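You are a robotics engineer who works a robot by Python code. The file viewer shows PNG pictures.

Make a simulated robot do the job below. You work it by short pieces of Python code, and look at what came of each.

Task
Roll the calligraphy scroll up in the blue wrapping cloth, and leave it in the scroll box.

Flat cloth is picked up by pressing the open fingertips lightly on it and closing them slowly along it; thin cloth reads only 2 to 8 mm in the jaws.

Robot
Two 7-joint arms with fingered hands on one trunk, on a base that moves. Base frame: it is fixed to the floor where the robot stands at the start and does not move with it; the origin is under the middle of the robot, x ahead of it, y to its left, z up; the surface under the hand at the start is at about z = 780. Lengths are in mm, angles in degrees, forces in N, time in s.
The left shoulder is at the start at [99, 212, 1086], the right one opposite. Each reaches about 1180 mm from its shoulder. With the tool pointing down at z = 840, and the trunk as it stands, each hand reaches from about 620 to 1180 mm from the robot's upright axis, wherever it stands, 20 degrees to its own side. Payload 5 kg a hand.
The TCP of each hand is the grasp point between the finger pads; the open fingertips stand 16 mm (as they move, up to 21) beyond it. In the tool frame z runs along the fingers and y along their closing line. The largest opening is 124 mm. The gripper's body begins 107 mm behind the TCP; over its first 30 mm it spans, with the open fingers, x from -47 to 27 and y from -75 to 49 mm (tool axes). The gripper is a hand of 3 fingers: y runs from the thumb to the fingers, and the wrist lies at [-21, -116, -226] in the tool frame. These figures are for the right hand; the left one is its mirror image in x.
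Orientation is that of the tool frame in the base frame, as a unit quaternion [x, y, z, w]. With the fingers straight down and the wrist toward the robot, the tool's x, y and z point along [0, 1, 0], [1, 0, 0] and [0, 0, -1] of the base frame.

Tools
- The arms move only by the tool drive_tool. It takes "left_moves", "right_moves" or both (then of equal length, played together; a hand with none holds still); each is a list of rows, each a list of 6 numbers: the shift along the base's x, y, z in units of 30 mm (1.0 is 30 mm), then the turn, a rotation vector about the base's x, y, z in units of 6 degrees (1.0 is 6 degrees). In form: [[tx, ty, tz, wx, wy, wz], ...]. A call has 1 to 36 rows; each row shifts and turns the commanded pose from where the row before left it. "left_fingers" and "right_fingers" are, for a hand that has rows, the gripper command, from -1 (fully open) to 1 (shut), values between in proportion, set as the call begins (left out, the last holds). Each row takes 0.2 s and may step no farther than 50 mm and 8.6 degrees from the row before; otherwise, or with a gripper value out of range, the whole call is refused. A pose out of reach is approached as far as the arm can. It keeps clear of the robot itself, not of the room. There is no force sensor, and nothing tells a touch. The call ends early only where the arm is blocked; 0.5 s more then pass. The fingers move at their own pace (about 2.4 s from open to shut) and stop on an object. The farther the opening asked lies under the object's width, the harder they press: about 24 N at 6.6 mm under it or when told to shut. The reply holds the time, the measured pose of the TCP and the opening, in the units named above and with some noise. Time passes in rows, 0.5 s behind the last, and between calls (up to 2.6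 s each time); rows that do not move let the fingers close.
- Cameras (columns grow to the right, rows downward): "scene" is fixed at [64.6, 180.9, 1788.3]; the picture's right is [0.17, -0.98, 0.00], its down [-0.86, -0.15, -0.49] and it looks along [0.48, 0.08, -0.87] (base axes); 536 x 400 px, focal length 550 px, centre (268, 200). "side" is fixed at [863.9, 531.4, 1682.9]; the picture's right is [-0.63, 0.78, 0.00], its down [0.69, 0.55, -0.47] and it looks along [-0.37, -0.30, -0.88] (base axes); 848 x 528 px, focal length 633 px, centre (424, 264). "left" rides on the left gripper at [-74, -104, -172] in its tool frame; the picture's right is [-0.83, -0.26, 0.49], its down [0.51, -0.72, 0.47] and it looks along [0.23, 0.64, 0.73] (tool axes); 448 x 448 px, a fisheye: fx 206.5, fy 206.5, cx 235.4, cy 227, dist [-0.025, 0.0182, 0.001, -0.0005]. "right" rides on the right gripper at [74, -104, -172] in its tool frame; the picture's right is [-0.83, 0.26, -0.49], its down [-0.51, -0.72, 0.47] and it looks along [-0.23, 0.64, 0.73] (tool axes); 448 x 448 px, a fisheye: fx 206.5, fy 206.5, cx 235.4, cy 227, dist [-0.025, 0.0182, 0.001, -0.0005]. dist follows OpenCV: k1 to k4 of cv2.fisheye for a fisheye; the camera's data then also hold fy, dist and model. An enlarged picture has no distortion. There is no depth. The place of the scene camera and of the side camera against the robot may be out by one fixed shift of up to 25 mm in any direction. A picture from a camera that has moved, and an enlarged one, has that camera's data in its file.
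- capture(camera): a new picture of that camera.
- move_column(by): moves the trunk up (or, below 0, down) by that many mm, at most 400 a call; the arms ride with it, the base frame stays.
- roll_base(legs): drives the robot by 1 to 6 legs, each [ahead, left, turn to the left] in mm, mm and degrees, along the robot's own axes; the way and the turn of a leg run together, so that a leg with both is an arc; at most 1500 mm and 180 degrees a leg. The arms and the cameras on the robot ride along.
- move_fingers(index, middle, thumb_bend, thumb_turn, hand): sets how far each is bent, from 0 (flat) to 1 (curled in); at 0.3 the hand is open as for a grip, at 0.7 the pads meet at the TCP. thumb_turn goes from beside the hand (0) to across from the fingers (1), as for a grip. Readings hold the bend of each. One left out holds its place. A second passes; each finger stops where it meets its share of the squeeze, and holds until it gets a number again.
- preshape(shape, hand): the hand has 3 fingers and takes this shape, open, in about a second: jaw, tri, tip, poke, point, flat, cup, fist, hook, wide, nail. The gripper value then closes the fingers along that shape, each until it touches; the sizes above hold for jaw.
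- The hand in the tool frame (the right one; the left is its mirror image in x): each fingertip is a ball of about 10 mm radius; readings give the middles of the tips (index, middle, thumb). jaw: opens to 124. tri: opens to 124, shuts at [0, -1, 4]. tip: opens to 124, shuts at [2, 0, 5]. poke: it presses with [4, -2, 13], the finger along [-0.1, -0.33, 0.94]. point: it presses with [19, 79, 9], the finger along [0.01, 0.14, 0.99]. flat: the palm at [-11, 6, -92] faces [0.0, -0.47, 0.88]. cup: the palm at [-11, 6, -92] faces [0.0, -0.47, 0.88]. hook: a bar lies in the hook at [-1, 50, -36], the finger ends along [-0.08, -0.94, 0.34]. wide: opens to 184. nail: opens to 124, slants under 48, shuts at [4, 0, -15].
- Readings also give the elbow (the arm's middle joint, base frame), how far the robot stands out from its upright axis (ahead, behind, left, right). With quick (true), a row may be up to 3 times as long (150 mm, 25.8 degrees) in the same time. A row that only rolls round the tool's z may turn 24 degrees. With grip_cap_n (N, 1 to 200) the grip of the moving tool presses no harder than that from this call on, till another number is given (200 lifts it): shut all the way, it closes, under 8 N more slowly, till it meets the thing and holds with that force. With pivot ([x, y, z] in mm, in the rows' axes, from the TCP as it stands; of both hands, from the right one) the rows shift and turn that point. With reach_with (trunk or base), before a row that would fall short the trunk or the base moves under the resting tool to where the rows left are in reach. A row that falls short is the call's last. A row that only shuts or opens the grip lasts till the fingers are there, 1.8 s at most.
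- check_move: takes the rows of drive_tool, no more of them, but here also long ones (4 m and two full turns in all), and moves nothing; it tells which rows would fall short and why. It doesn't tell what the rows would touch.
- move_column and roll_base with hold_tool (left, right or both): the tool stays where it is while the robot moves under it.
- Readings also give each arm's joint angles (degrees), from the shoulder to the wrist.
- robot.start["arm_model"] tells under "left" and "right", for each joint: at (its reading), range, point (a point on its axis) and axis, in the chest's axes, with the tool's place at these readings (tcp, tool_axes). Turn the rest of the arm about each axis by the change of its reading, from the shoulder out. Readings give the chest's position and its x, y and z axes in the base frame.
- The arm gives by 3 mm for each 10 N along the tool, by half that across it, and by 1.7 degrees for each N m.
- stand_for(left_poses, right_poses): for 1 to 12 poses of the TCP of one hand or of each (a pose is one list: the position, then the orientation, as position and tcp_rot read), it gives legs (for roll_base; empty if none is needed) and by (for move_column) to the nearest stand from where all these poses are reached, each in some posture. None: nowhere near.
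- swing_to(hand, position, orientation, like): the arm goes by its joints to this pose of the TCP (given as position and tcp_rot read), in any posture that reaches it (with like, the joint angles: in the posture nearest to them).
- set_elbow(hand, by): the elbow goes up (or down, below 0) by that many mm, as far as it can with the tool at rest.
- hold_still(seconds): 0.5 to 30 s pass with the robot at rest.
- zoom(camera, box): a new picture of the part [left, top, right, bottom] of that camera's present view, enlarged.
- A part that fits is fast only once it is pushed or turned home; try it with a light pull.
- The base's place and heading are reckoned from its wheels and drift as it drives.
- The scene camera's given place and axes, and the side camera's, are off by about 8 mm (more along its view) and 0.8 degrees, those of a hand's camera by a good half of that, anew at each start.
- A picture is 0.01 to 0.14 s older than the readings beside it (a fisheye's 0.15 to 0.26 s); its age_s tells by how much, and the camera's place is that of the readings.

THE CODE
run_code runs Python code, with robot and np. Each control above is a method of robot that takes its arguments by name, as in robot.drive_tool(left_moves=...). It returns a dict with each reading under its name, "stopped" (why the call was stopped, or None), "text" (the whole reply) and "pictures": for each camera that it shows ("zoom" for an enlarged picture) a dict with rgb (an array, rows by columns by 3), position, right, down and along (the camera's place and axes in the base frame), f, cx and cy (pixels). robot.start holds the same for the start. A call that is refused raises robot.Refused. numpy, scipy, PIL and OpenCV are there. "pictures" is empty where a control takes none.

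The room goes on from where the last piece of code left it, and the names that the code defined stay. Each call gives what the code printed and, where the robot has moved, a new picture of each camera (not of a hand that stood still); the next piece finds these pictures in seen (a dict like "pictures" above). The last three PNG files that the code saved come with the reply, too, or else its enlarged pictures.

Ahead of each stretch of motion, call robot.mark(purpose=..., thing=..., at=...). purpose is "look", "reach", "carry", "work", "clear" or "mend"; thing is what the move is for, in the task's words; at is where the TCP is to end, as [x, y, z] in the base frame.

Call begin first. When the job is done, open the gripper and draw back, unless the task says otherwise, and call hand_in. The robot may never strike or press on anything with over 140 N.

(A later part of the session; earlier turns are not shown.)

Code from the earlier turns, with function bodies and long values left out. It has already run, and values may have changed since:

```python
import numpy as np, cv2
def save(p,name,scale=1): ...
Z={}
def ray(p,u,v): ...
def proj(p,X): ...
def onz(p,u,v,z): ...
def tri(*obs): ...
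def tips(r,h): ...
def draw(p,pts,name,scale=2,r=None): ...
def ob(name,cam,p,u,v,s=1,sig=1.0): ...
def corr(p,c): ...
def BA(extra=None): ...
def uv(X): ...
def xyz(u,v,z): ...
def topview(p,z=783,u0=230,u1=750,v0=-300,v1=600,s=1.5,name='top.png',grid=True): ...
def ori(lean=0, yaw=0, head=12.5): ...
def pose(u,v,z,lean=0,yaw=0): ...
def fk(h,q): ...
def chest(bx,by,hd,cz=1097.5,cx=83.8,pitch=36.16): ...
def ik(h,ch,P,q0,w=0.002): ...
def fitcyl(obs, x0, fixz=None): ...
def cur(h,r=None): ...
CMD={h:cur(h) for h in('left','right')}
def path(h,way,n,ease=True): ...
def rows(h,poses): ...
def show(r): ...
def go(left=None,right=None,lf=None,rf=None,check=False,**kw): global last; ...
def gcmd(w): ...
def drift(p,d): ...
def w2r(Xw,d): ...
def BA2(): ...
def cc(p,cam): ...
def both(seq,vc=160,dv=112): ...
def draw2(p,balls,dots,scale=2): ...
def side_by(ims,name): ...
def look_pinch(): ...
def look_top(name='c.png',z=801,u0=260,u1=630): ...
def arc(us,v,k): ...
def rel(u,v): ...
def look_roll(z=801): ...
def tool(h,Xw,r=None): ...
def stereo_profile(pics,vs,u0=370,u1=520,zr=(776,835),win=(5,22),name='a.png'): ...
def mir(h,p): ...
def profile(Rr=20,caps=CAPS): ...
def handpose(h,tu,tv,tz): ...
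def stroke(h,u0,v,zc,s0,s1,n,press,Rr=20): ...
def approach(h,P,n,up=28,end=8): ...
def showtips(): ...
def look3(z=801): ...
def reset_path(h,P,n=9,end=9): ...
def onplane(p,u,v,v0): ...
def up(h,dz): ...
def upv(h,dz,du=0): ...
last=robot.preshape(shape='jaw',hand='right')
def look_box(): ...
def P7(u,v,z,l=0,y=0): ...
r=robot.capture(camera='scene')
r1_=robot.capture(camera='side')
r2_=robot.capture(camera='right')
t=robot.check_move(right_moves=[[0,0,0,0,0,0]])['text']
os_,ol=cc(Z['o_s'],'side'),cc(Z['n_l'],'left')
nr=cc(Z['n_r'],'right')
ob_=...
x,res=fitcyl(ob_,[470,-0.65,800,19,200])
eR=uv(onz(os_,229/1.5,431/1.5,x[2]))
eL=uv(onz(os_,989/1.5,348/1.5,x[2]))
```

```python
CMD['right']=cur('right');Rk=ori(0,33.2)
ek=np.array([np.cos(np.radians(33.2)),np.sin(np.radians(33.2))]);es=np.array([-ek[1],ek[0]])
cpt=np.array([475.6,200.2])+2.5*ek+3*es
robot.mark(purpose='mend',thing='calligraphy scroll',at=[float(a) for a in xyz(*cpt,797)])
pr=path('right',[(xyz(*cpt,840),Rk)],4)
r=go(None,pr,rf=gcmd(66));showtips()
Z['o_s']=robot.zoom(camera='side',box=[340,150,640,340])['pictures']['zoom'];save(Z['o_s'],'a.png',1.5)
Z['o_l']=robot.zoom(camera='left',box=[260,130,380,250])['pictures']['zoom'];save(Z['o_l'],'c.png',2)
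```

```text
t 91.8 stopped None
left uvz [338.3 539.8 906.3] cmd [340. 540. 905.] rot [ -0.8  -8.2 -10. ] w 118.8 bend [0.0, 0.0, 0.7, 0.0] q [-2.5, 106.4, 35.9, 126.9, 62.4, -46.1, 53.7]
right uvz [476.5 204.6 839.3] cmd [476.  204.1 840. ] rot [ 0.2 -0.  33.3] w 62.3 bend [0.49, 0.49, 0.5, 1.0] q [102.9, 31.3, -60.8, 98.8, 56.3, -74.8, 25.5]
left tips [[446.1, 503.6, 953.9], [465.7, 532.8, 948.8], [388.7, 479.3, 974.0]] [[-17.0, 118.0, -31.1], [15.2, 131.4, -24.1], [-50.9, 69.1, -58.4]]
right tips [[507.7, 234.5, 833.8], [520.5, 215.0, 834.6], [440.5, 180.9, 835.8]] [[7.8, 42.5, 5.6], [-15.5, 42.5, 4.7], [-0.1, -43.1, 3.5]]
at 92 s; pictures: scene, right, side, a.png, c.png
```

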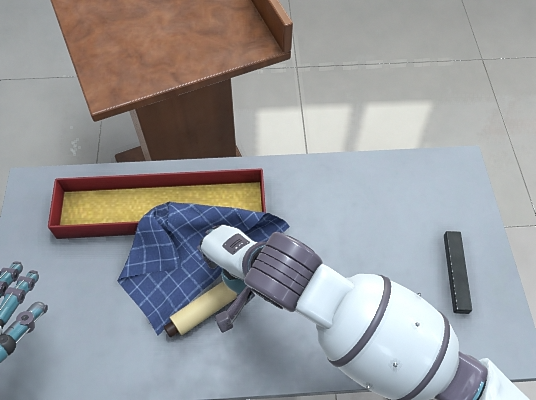

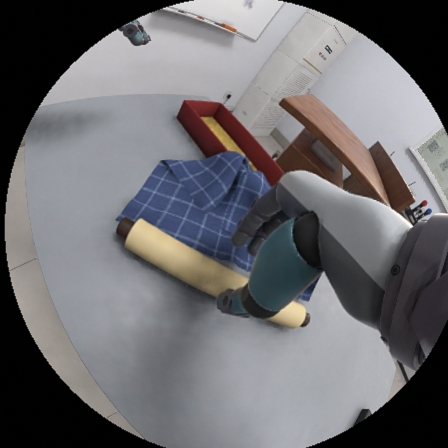

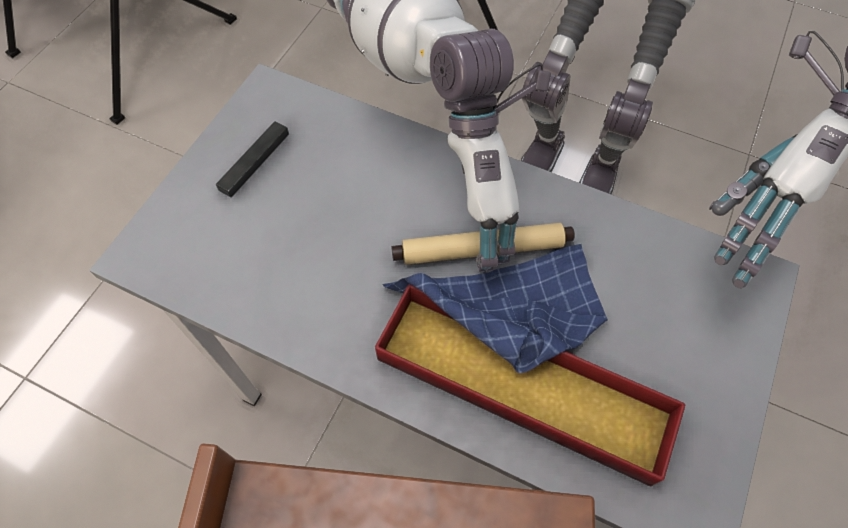

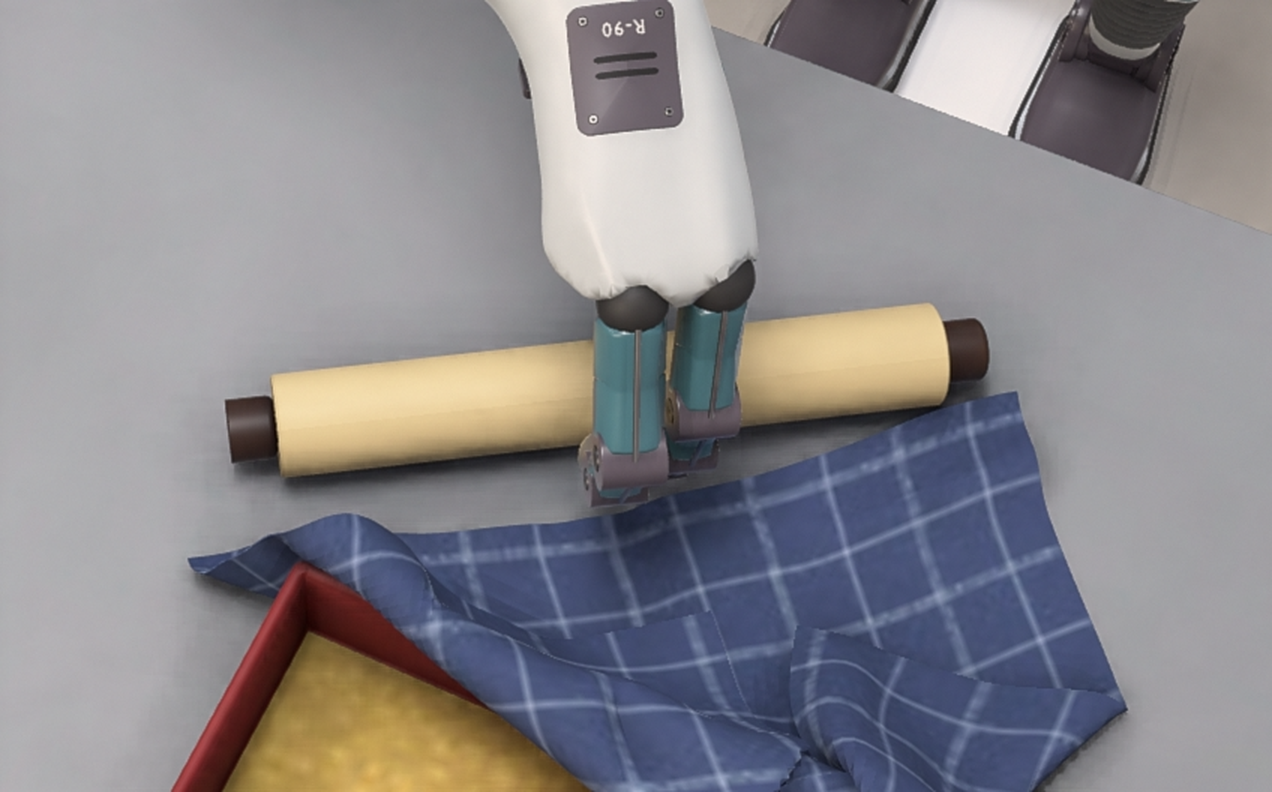

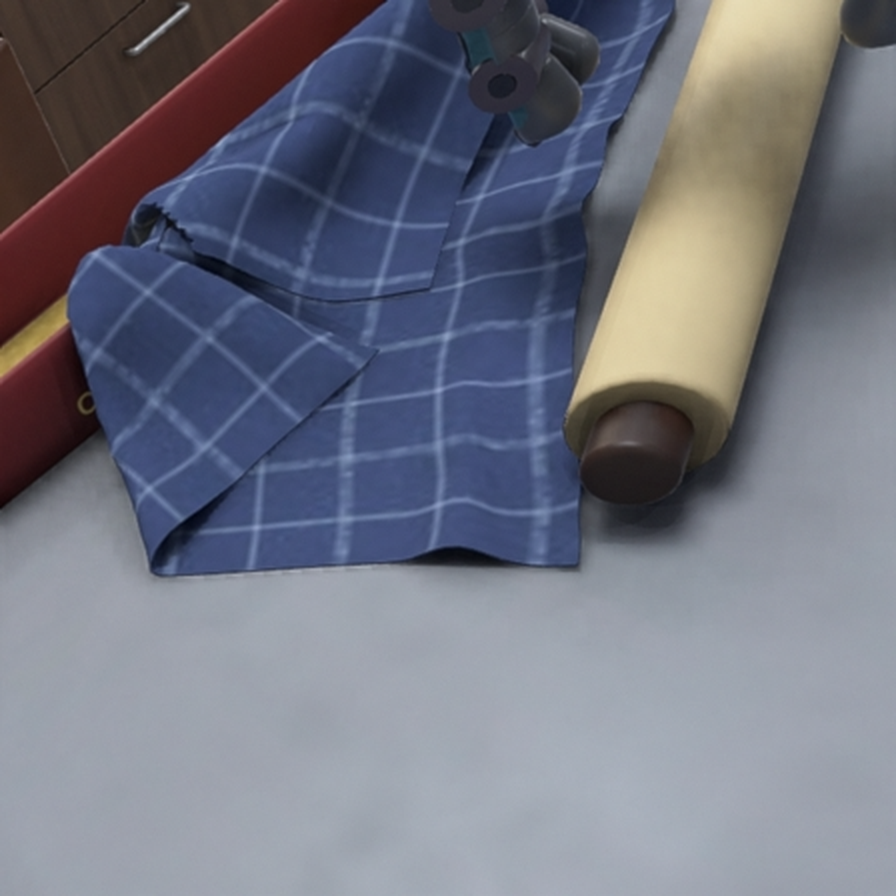

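```python
CMD['right']=cur('right')
robot.mark(purpose='mend',thing='calligraphy scroll',at=[float(a) for a in xyz(*cpt,796.5)])
pr=[(xyz(*cpt,z),Rk) for z in (833,822,810,802,798,796.3)]
r=go(None,pr,rf=gcmd(56));showtips()
r=go(None,[pr[-1]],rf=1,grip_cap_n=12);showtips()
def look_grip(lb=[260,100,380,220]):
    a=robot.zoom(camera='right',box=[170,200,310,340])['pictures']['zoom'];b=robot.zoom(camera='left',box=lb)['pictures']['zoom']
    TT=tips(last,'right')
    side_by([draw2(cc(b,'left'),TT,[],1.8),draw2(cc(a,'right'),TT,[],1.8)],'b.png');return a,b
gg=look_grip([300,115,370,185])
```

```text
t 93.3 stopped None
left uvz [338.3 539.8 906.3] cmd [340. 540. 905.] rot [ -0.8  -8.2 -10. ] w 118.8 bend [0.0, 0.0, 0.7, 0.0] q [-2.5, 106.5, 35.9, 126.9, 62.4, -46.1, 53.7]
right uvz [476.7 204.7 797.4] cmd [476.  204.1 796.3] rot [ 0.3  0.2 33.1] w 56.2 bend [0.52, 0.51, 0.52, 1.0] q [99.7, 31.4, -61.6, 98.5, 53.4, -72.3, 25.8]
left tips [[446.1, 503.6, 953.9], [465.7, 532.8, 948.8], [388.7, 479.3, 974.0]] [[-17.0, 118.0, -31.1], [15.2, 131.4, -24.1], [-50.9, 69.1, -58.4]]
right tips [[504.5, 232.2, 792.7], [516.2, 213.1, 791.9], [444.4, 183.7, 792.8]] [[7.9, 38.3, 4.7], [-14.5, 37.7, 5.3], [0.0, -38.5, 4.7]]
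t 94.8 stopped None
left uvz [338.3 539.8 906.3] cmd [340. 540. 905.] rot [ -0.8  -8.2 -10. ] w 118.8 bend [0.0, 0.0, 0.7, 0.0] q [-2.5, 106.5, 35.9, 126.9, 62.4, -46.1, 53.7]
right uvz [476.8 204.1 796.9] cmd [476.  204.1 796.3] rot [ 0.3  0.1 33.1] w 31.8 bend [0.63, 0.63, 0.55, 1.0] q [99.7, 31.4, -61.6, 98.5, 53.4, -72.2, 25.8]
left tips [[446.1, 503.6, 953.9], [465.7, 532.8, 948.8], [388.7, 479.3, 974.0]] [[-17.0, 118.0, -31.1], [15.2, 131.4, -24.1], [-50.9, 69.1, -58.4]]
right tips [[490.5, 221.9, 791.8], [500.9, 201.9, 790.5], [446.3, 184.2, 792.1]] [[7.4, 21.2, 5.1], [-15.1, 19.0, 6.3], [-0.1, -36.5, 4.8]]
at 95 s; pictures: scene, right, side, b.png
```

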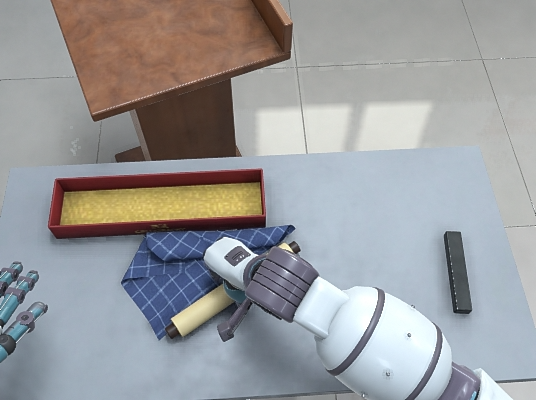

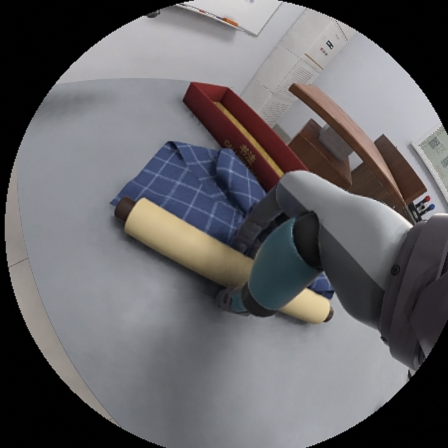

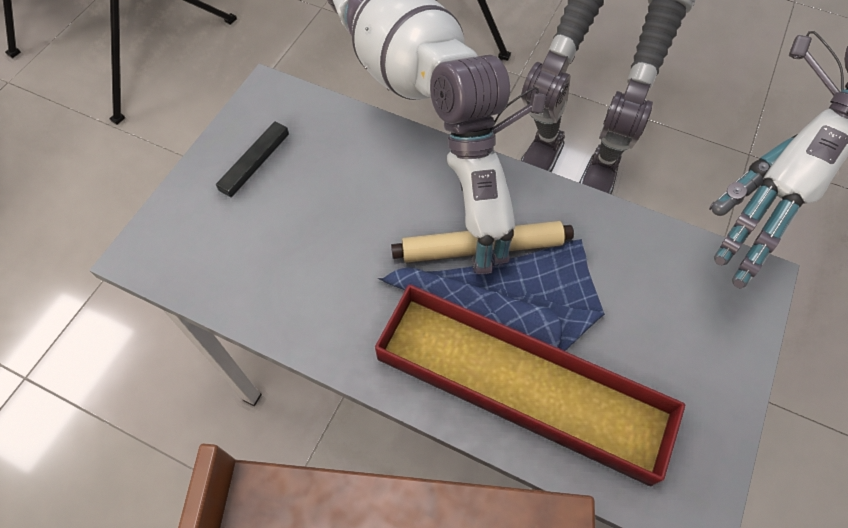

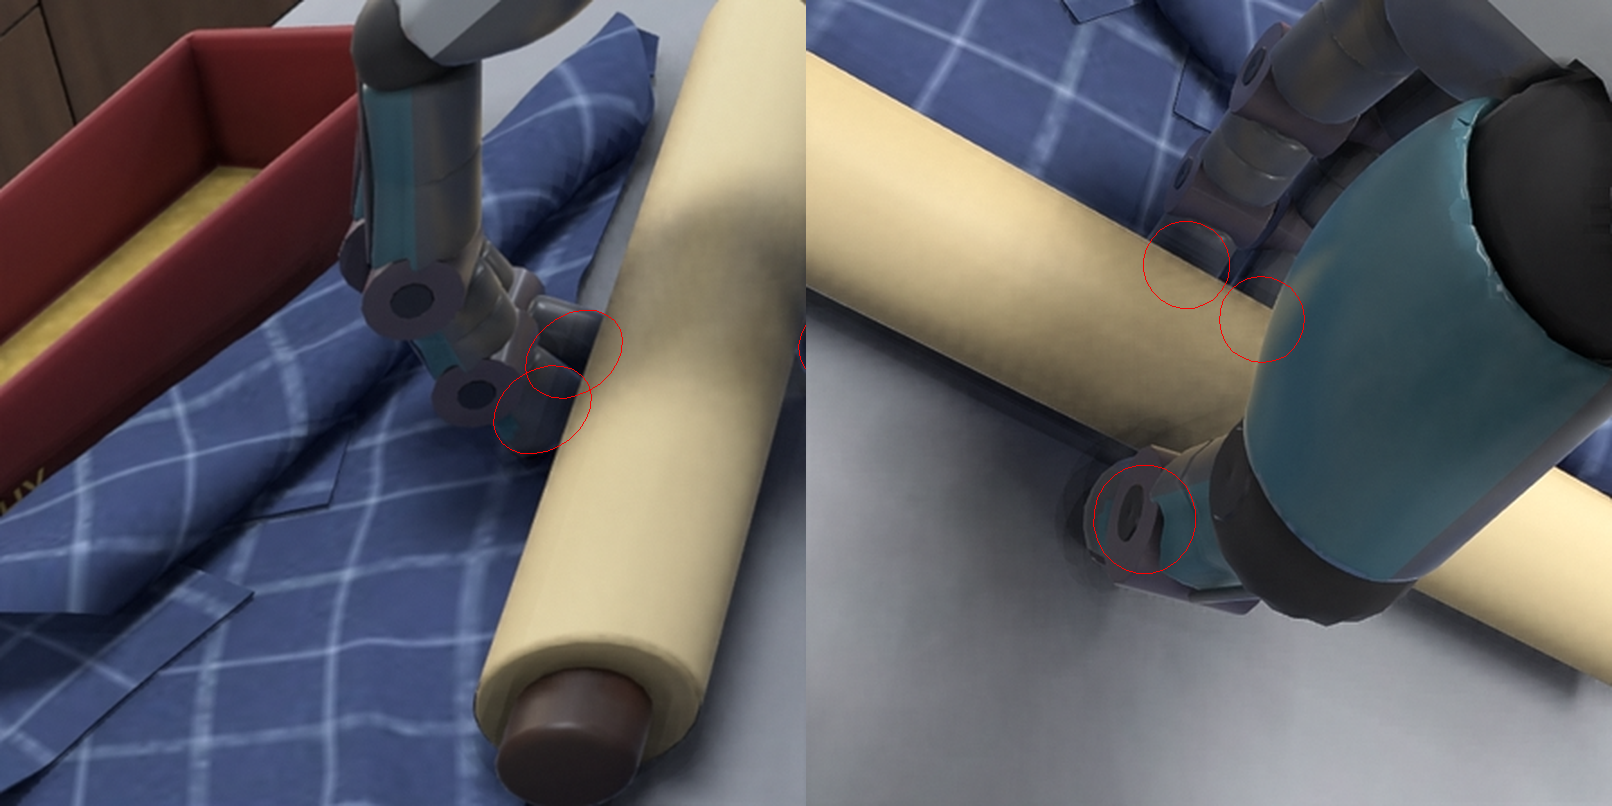

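```python
CMD['right']=cur('right');p0=uv(CMD['right'][0])
pr=[(xyz(p0[0],p0[1],p0[2]+dz),Rk) for dz in (4,10,18,26,32)]
robot.mark(purpose='mend',thing='calligraphy scroll',at=[float(a) for a in xyz(645,-50,797)])
r=go(None,pr);showtips()
gg=look_grip([300,105,390,195])
e=robot.zoom(camera='side',box=[340,150,640,340])['pictures']['zoom'];save(e,'a.png',1.5)
```

```text
t 96.4 stopped None
left uvz [338.4 539.7 906.2] cmd [340. 540. 905.] rot [ -0.9  -8.1 -10. ] w 118.8 bend [0.0, 0.0, 0.7, 0.0] q [-2.5, 106.5, 35.9, 126.9, 62.4, -46.1, 53.6]
right uvz [477.  204.6 829.3] cmd [476.8 204.1 828.9] rot [-0.4 -0.3 32.8] w 28.6 bend [0.64, 0.63, 0.57, 1.0] q [102.3, 31.3, -61.3, 99.1, 54.8, -74.5, 26.2]
left tips [[446.2, 503.6, 953.7], [465.9, 532.9, 948.5], [388.9, 479.4, 973.9]] [[-17.0, 118.0, -31.1], [15.2, 131.4, -24.1], [-50.9, 69.1, -58.4]]
right tips [[487.3, 221.8, 824.0], [501.7, 202.7, 824.2], [449.4, 187.1, 824.2]] [[8.9, 18.0, 5.3], [-15.0, 19.7, 5.3], [0.3, -32.7, 5.0]]
at 96 s; pictures: scene, right, side, b.png, a.png
```

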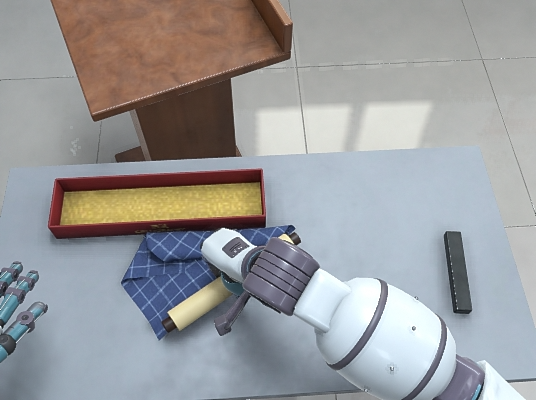

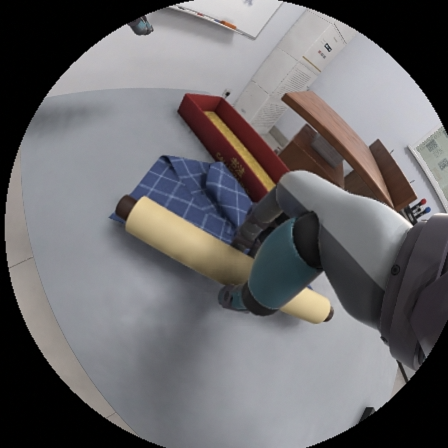

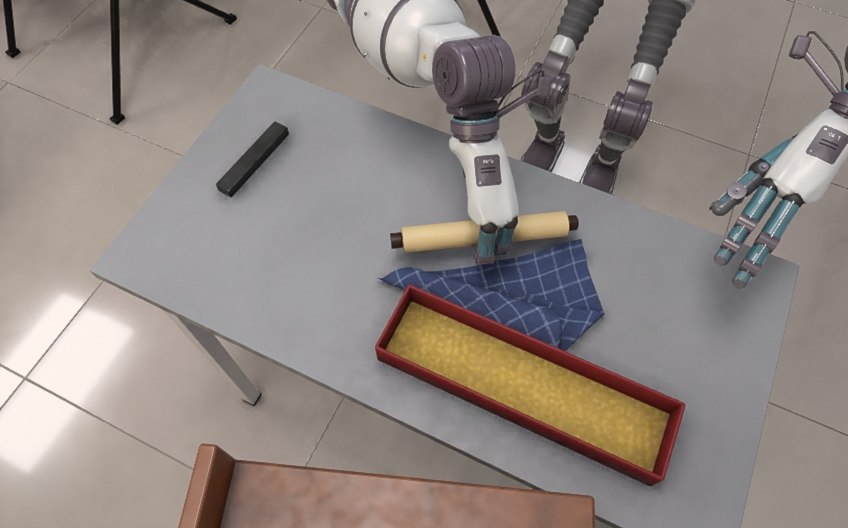

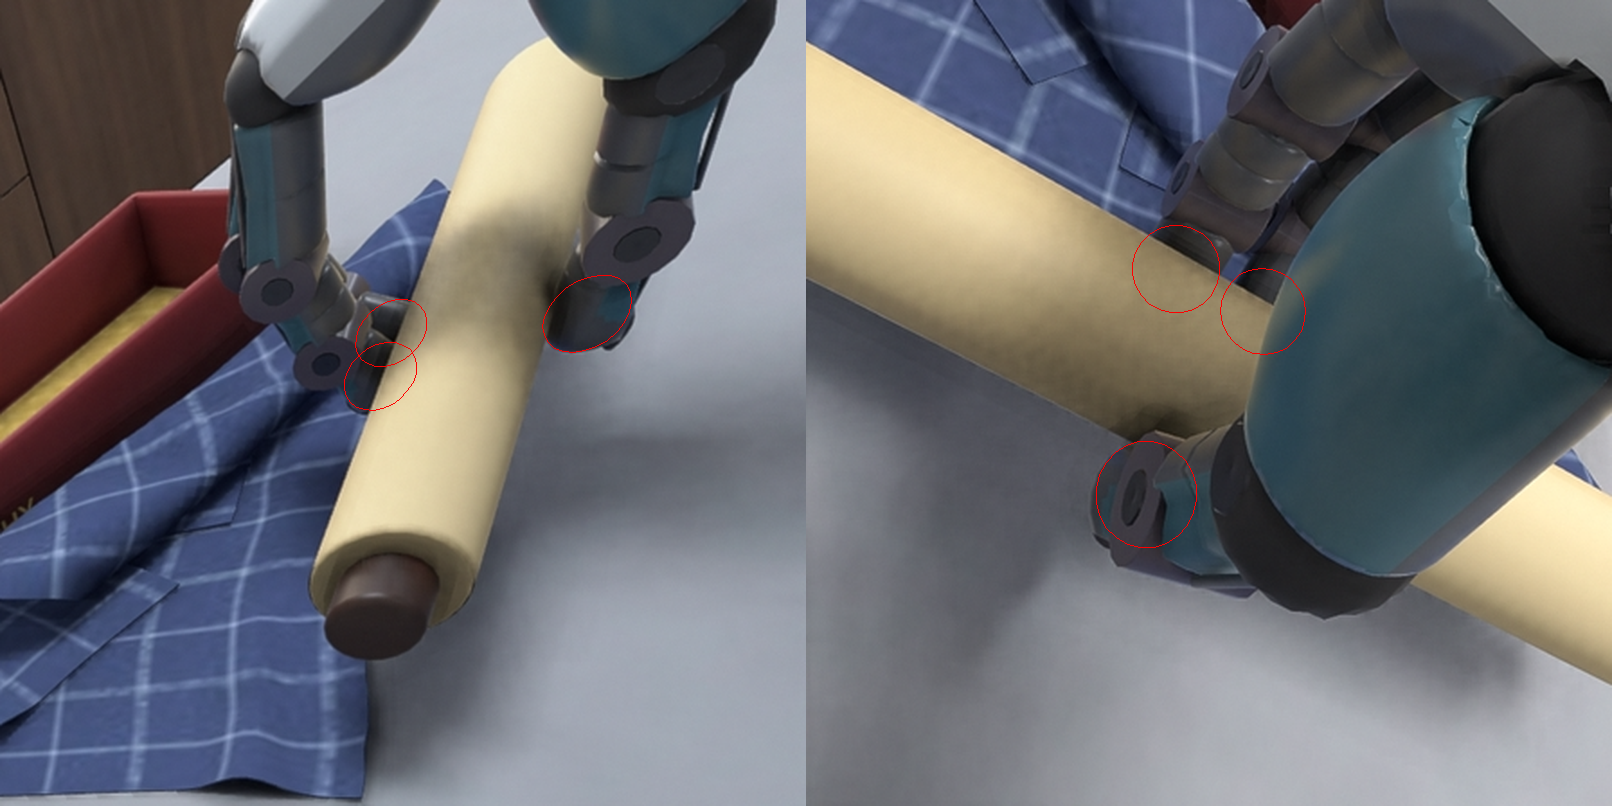

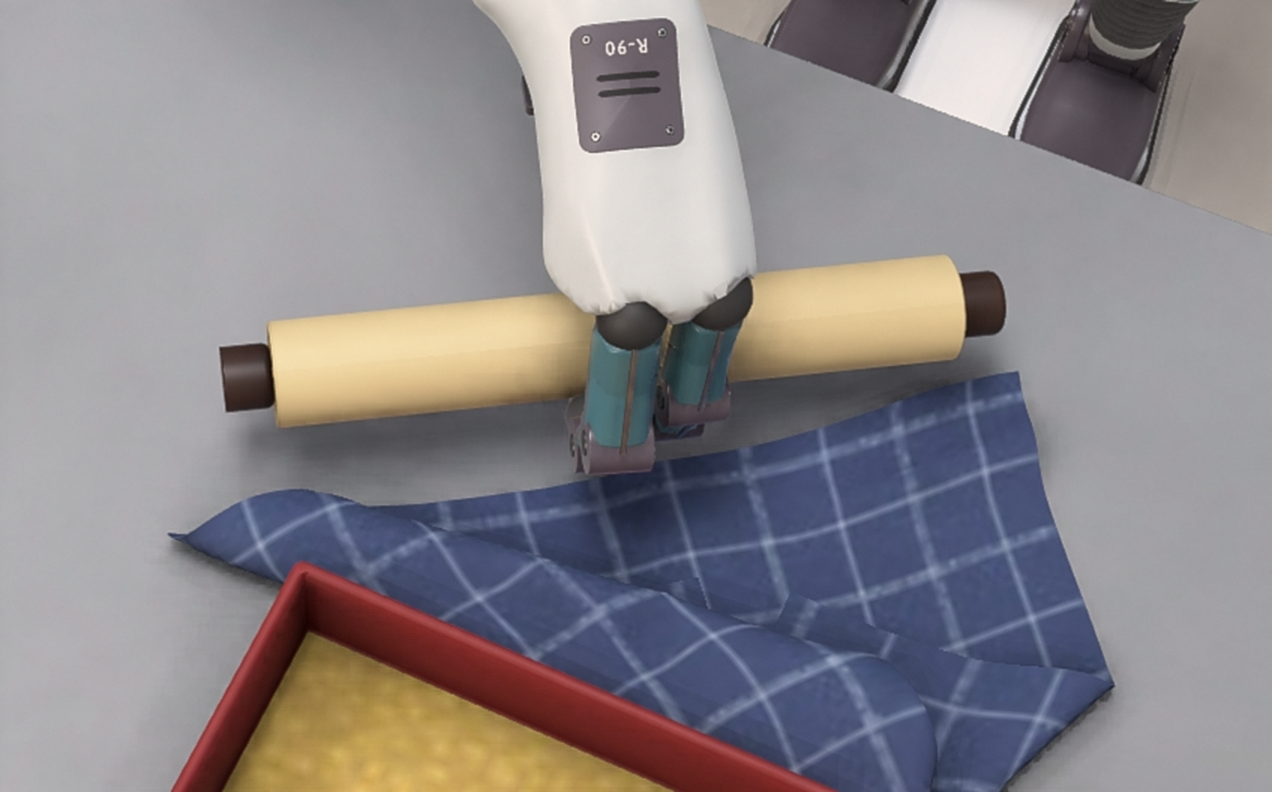

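```python
CMD['right']=cur('right');R0=ori(0,0)
pr=path('right',[(xyz(490,150,850),ori(0,26)),(xyz(560,10,853),ori(0,10)),(xyz(640,-52,835),R0),(xyz(648,-56,806),R0)],16)+[(xyz(648,-56,800),R0),(xyz(648,-56,797),R0)]
go(None,pr,check=True)
robot.mark(purpose='mend',thing='calligraphy scroll',at=[float(a) for a in xyz(648,-56,797)])
r=go(None,pr);showtips()
e=robot.zoom(camera='side',box=[175,170,445,340])['pictures']['zoom'];save(e,'a.png',1.5)
Z['p_c']=robot.zoom(camera='scene',box=[100,200,320,365])['pictures']['zoom']
Z['p_s']=robot.zoom(camera='side',box=[365,215,635,385])['pictures']['zoom']
kw=dict(u0=360,u1=640,v0=50,v1=440,s=2,name=None)
side_by([topview(cc(Z['p_s'],'side'),z=781,**kw),topview(cc(Z['p_c'],'scene'),z=781,**kw)],'c.png')
```

```text
right_moves max step 29.932782110677717 3.3065683100246597
every row is in reach
right fingertips at the last pose, as now bent (base frame): [[661.0, 98.0, 792.0], [667.0, 75.0, 792.0], [612.0, 78.0, 793.0]]
t 100.5 stopped None
left uvz [338.5 539.7 906.2] cmd [340. 540. 905.] rot [ -0.9  -8.1 -10. ] w 118.8 bend [0.0, 0.0, 0.7, 0.0] q [-2.5, 106.4, 35.9, 126.9, 62.4, -46.1, 53.7]
right uvz [648.  -56.1 798.2] cmd [648. -56. 797.] rot [-0.1  0.2  0.2] w 28.4 bend [0.64, 0.63, 0.57, 1.0] q [103.7, 35.5, -57.3, 71.5, 48.5, -68.9, 29.7]
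left tips [[446.3, 503.6, 953.7], [466.0, 532.8, 948.5], [389.0, 479.4, 973.9]] [[-17.0, 118.0, -31.1], [15.2, 131.4, -24.1], [-50.9, 69.1, -58.4]]
right tips [[666.0, -47.1, 792.8], [667.7, -71.0, 792.9], [615.3, -55.9, 793.3]] [[8.9, 18.0, 5.3], [-15.0, 19.7, 5.3], [0.3, -32.7, 5.0]]
at 100 s; pictures: scene, right, side, a.png, c.png
```

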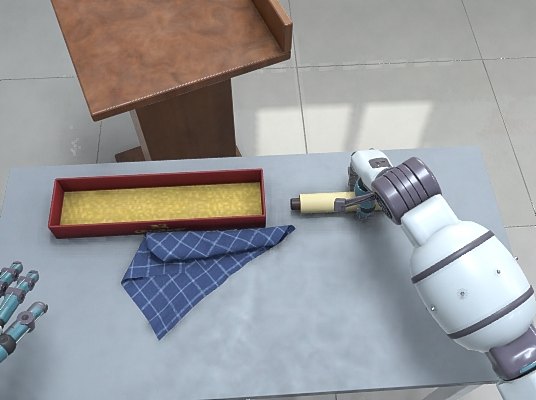

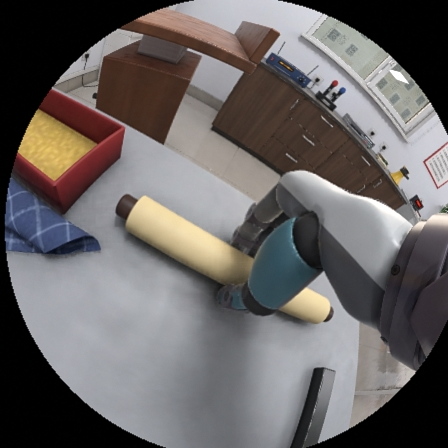

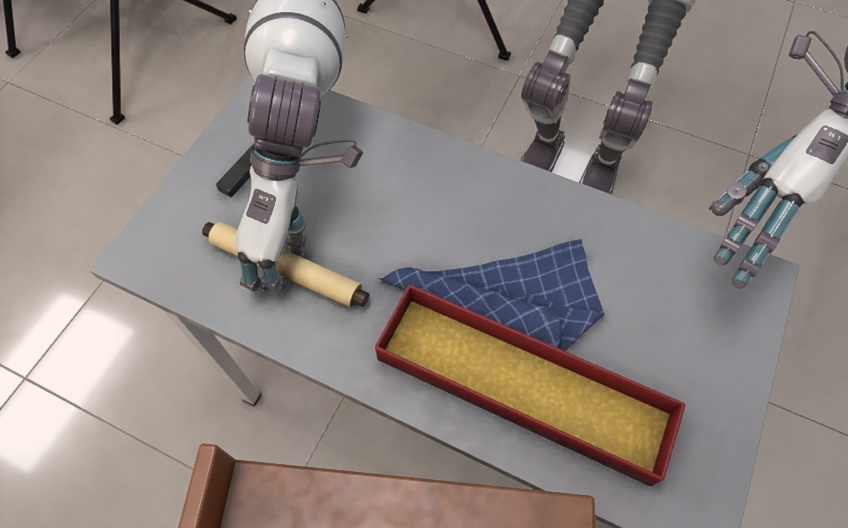

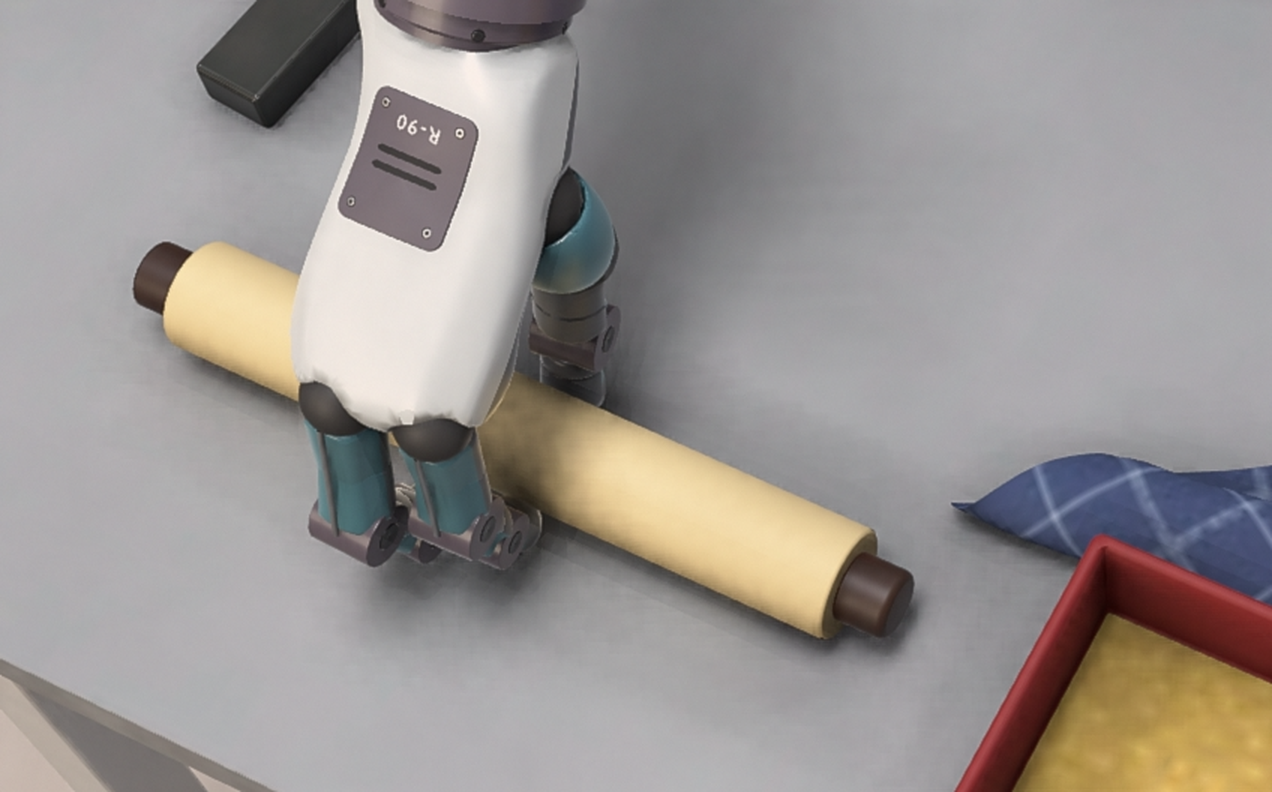

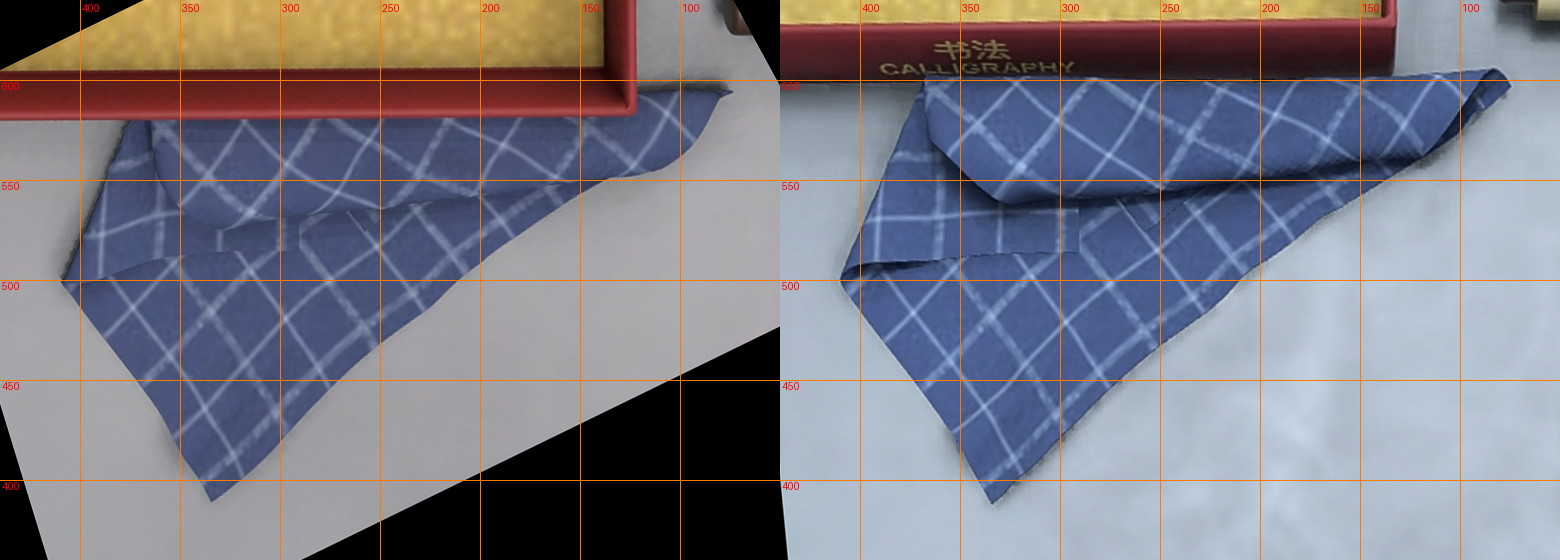

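```python
CMD['right']=cur('right')
robot.mark(purpose='mend',thing='calligraphy scroll',at=[float(a) for a in xyz(652,-88,797)])
pr=[(xyz(648.5,-58,803),R0),(xyz(650,-72,805),R0),(xyz(651.5,-85,803),R0),(xyz(652,-88,799),R0),(xyz(652,-88,797),R0)]
r=go(None,pr)
robot.mark(purpose='clear',thing='calligraphy scroll',at=[float(a) for a in xyz(648,-88,850)])
pr=[(xyz(651,-88,797.5),R0),(xyz(649,-88,798),R0),(xyz(647,-88,798),R0),(xyz(646,-88,800),R0),(xyz(646,-88,812),R0),(xyz(646,-88,832),R0),(xyz(644,-84,850),R0)]
r=go(None,pr,rf=gcmd(60))
robot.mark(purpose='mend',thing='blue wrapping cloth',at=[float(a) for a in xyz(430,322,796)])
last=robot.preshape(shape='jaw',hand='left');show(last)
Z['q_c']=robot.zoom(camera='scene',box=[230,190,330,265])['pictures']['zoom']
Z['q_s']=robot.zoom(camera='side',box=[350,240,470,315])['pictures']['zoom']
kw=dict(u0=510,u1=660,v0=30,v1=200,s=4.5,name=None)
side_by([topview(cc(Z['q_s'],'side'),z=785,**kw),topview(cc(Z['q_c'],'scene'),z=785,**kw)],'c.png')
Z['q_r']=robot.zoom(camera='right',box=[10,190,130,310])['pictures']['zoom'];save(Z['q_r'],'b.png',2)
```

```text
t 101.9 stopped None
left uvz [338.5 539.7 906.2] cmd [340. 540. 905.] rot [ -0.9  -8.1 -10. ] w 118.8 bend [0.0, 0.0, 0.7, 0.0] q [-2.5, 106.5, 35.9, 126.9, 62.4, -46.1, 53.7]
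right uvz [652.1 -90.4 796.4] cmd [652. -88. 797.] rot [0.4 0.  0.2] w 28.4 bend [0.64, 0.64, 0.57, 1.0] q [103.3, 36.8, -55.9, 69.5, 50.3, -67.5, 26.3]
t 103.8 stopped None
left uvz [338.3 540.  906.1] cmd [340. 540. 905.] rot [ -0.9  -8.1 -10. ] w 118.8 bend [0.0, 0.0, 0.7, 0.0] q [-2.5, 106.5, 35.9, 126.9, 62.4, -46.1, 53.6]
right uvz [644.8 -82.8 848.9] cmd [644. -84. 850.] rot [0.4 0.  0.1] w 60.0 bend [0.51, 0.51, 0.51, 1.0] q [106.4, 37.6, -55.6, 72.2, 51.6, -71.9, 27.2]
t 104.7 stopped None
left uvz [338.2 539.8 906.2] cmd [340. 540. 905.] rot [ -0.7  -8.1 -10. ] w 118.7 bend [0.3, 0.29, 0.33, 0.93] q [-2.5, 106.4, 35.9, 126.9, 62.4, -46.1, 53.6]
right uvz [644.1 -83.8 849.6] cmd [644. -84. 850.] rot [0.4 0.  0.1] w 60.0 bend [0.51, 0.51, 0.51, 1.0] q [106.4, 37.6, -55.5, 72.2, 51.6, -71.9, 27.2]
at 105 s; pictures: scene, right, side, c.png, b.png
```

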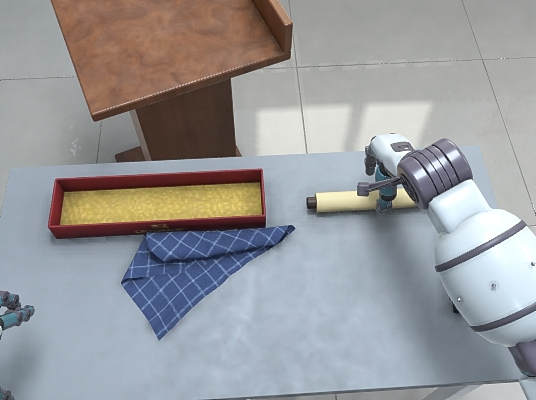

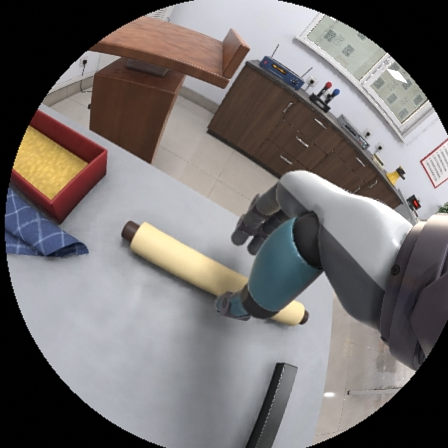

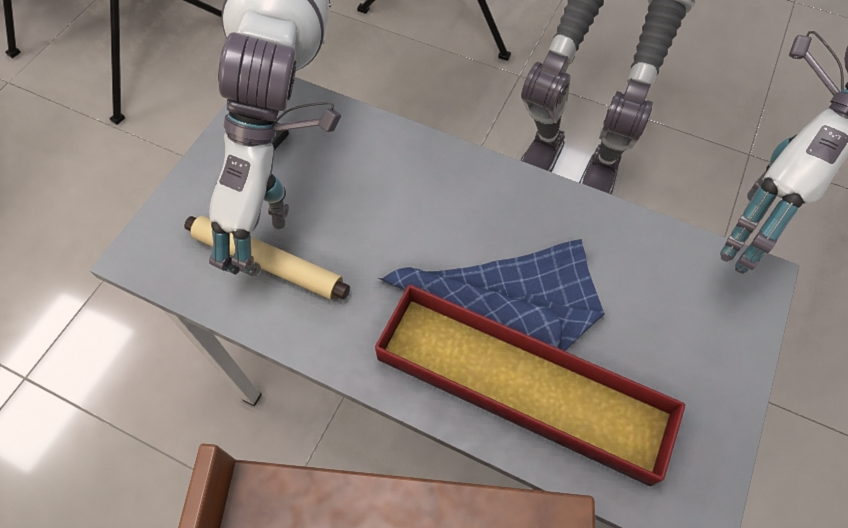

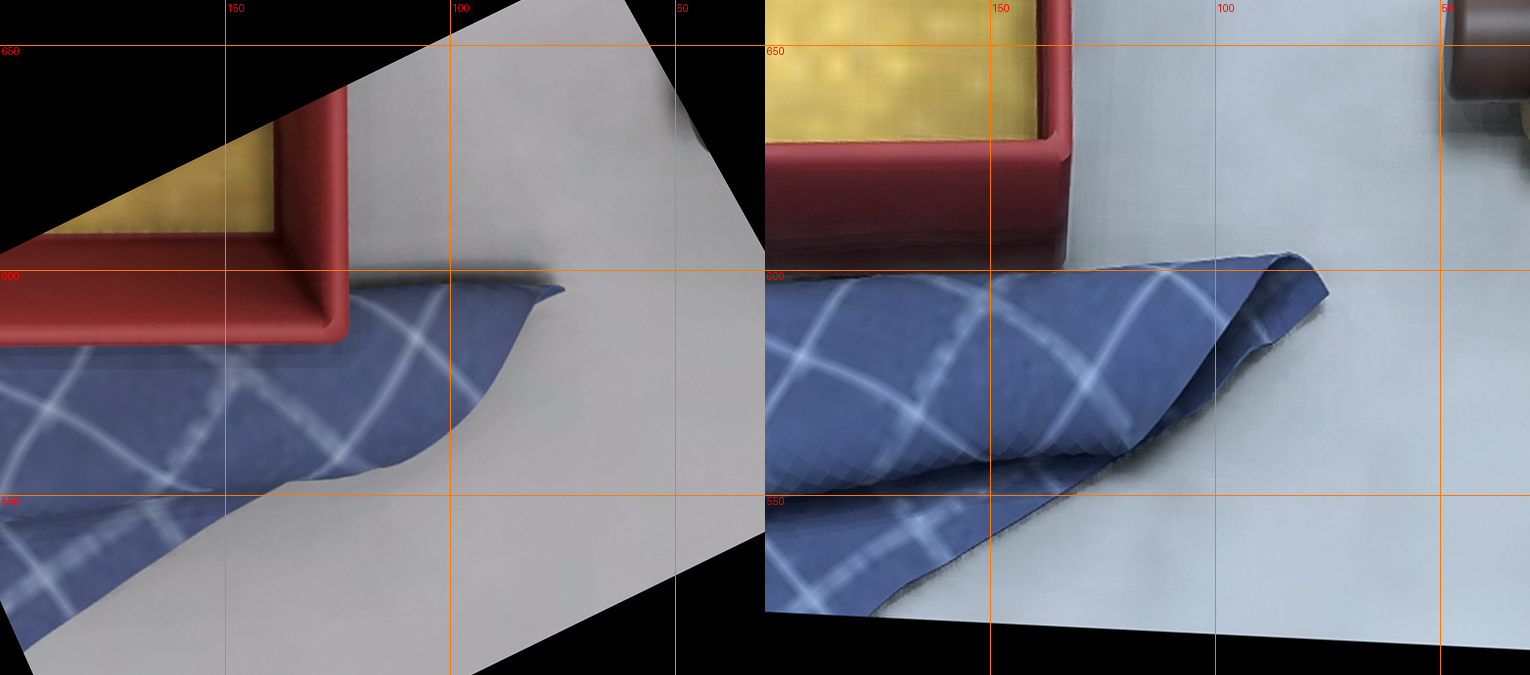

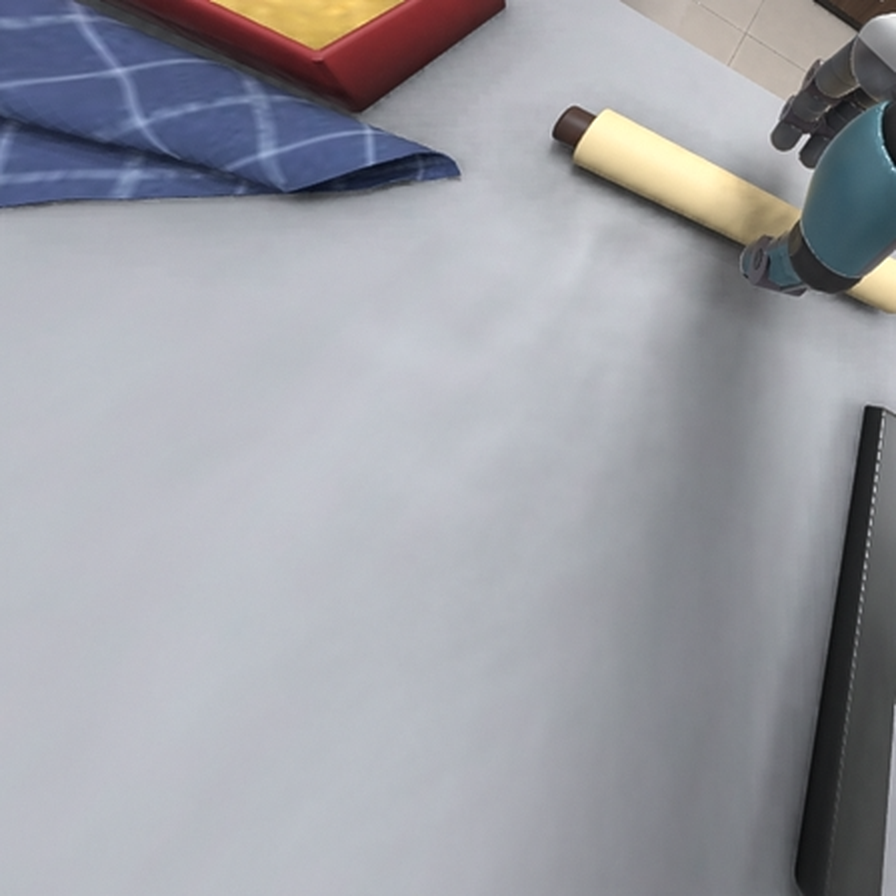

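```python
CMD['right']=cur('right');CMD['left']=cur('left')
RL=ori(0,38);RR=ori(0,0)
nl=np.array([np.cos(np.radians(38)),np.sin(np.radians(38))])
tl=np.array([417.,306.])+6*np.array([.71,.70])+30*nl;print(tl)
pl=path('left',[(xyz(425,390,862),ori(0,26)),(xyz(*tl,822),RL)],11)
pr=path('right',[(xyz(600,30,856),RR),(xyz(586,100,838),RR),(xyz(586,102,822),RR)],11)
go(pl+[(xyz(*tl,794),RL)],pr+[(xyz(586,102,794),RR)],check=True)
```

```text
[444.9 328.7]
left_moves max step 28.973668451468313 5.808889286621552
right_moves max step 28.0 0.09350701127285943
every row is in reach
left fingertips at the last pose, as now bent (base frame): [[415.0, 466.0, 790.0], [399.0, 485.0, 789.0], [331.0, 363.0, 789.0]]
right fingertips at the last pose, as now bent (base frame): [[585.0, 243.0, 788.0], [591.0, 219.0, 788.0], [509.0, 217.0, 789.0]]
at 105 s; pictures: scene, side
```

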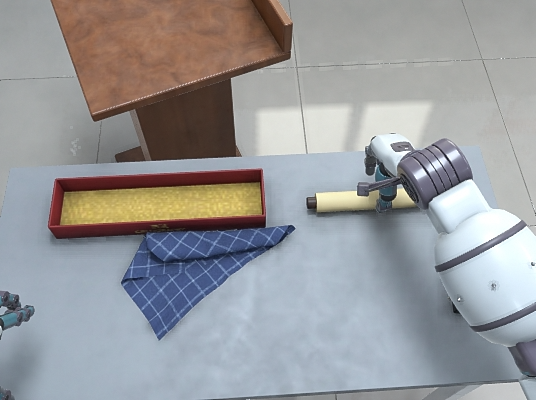

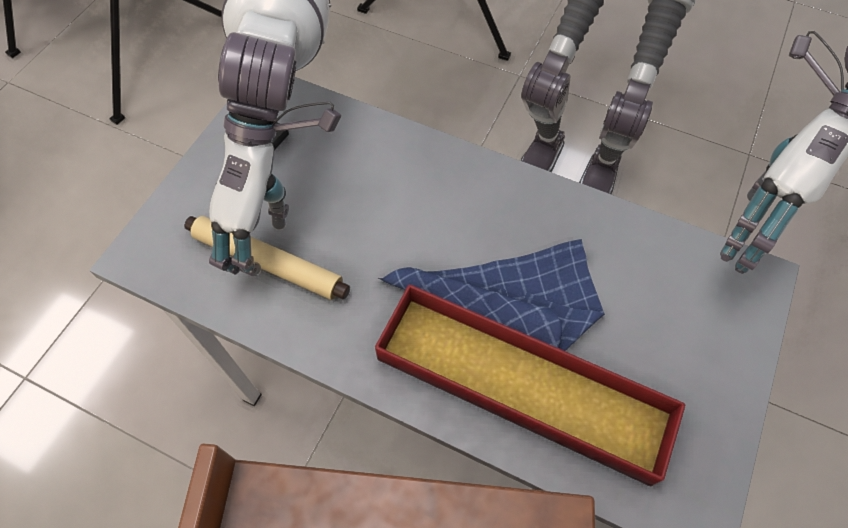

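```python
robot.mark(purpose='mend',thing='blue wrapping cloth',at=[float(a) for a in xyz(586,102,795)])
r=go(pl,pr,lf=gcmd(38),rf=gcmd(34));showtips()
def look_own():
    TT=np.vstack([tips(last,'left'),tips(last,'right')]);G=[np.r_[t[:2],781] for t in TT]
    c=robot.zoom(camera='right',box=[160,190,300,330])['pictures']['zoom'];d=robot.zoom(camera='left',box=[170,190,310,330])['pictures']['zoom']
    side_by([draw2(cc(d,'left'),[],G,1.7),draw2(cc(c,'right'),[],G,1.7)],'b.png')
look_own()
```

```text
t 107.5 stopped None
left uvz [444.5 328.2 820. ] cmd [444.9 328.7 822. ] rot [-0.  -0.2 38. ] w 36.0 bend [0.58, 0.58, 0.58, 1.0] q [-39.7, 146.7, 66.5, 106.3, 62.2, -85.7, 114.6]
right uvz [585.7 102.5 820.3] cmd [586. 102. 822.] rot [-0.2 -0.1  0.3] w 34.2 bend [0.59, 0.59, 0.59, 1.0] q [104.1, 29.8, -61.1, 85.1, 42.0, -79.2, 46.3]
left tips [[471.6, 339.7, 815.4], [456.9, 357.6, 815.5], [420.3, 309.1, 815.8]] [[-7.6, 28.5, 4.7], [15.6, 27.9, 4.6], [-0.2, -30.8, 4.1]]
right tips [[612.1, 111.9, 815.8], [612.5, 86.6, 815.6], [558.5, 102.1, 815.7]] [[9.3, 26.5, 4.5], [-16.0, 26.8, 4.8], [-0.2, -27.2, 4.5]]
at 108 s; pictures: scene, right, left, side, b.png
```

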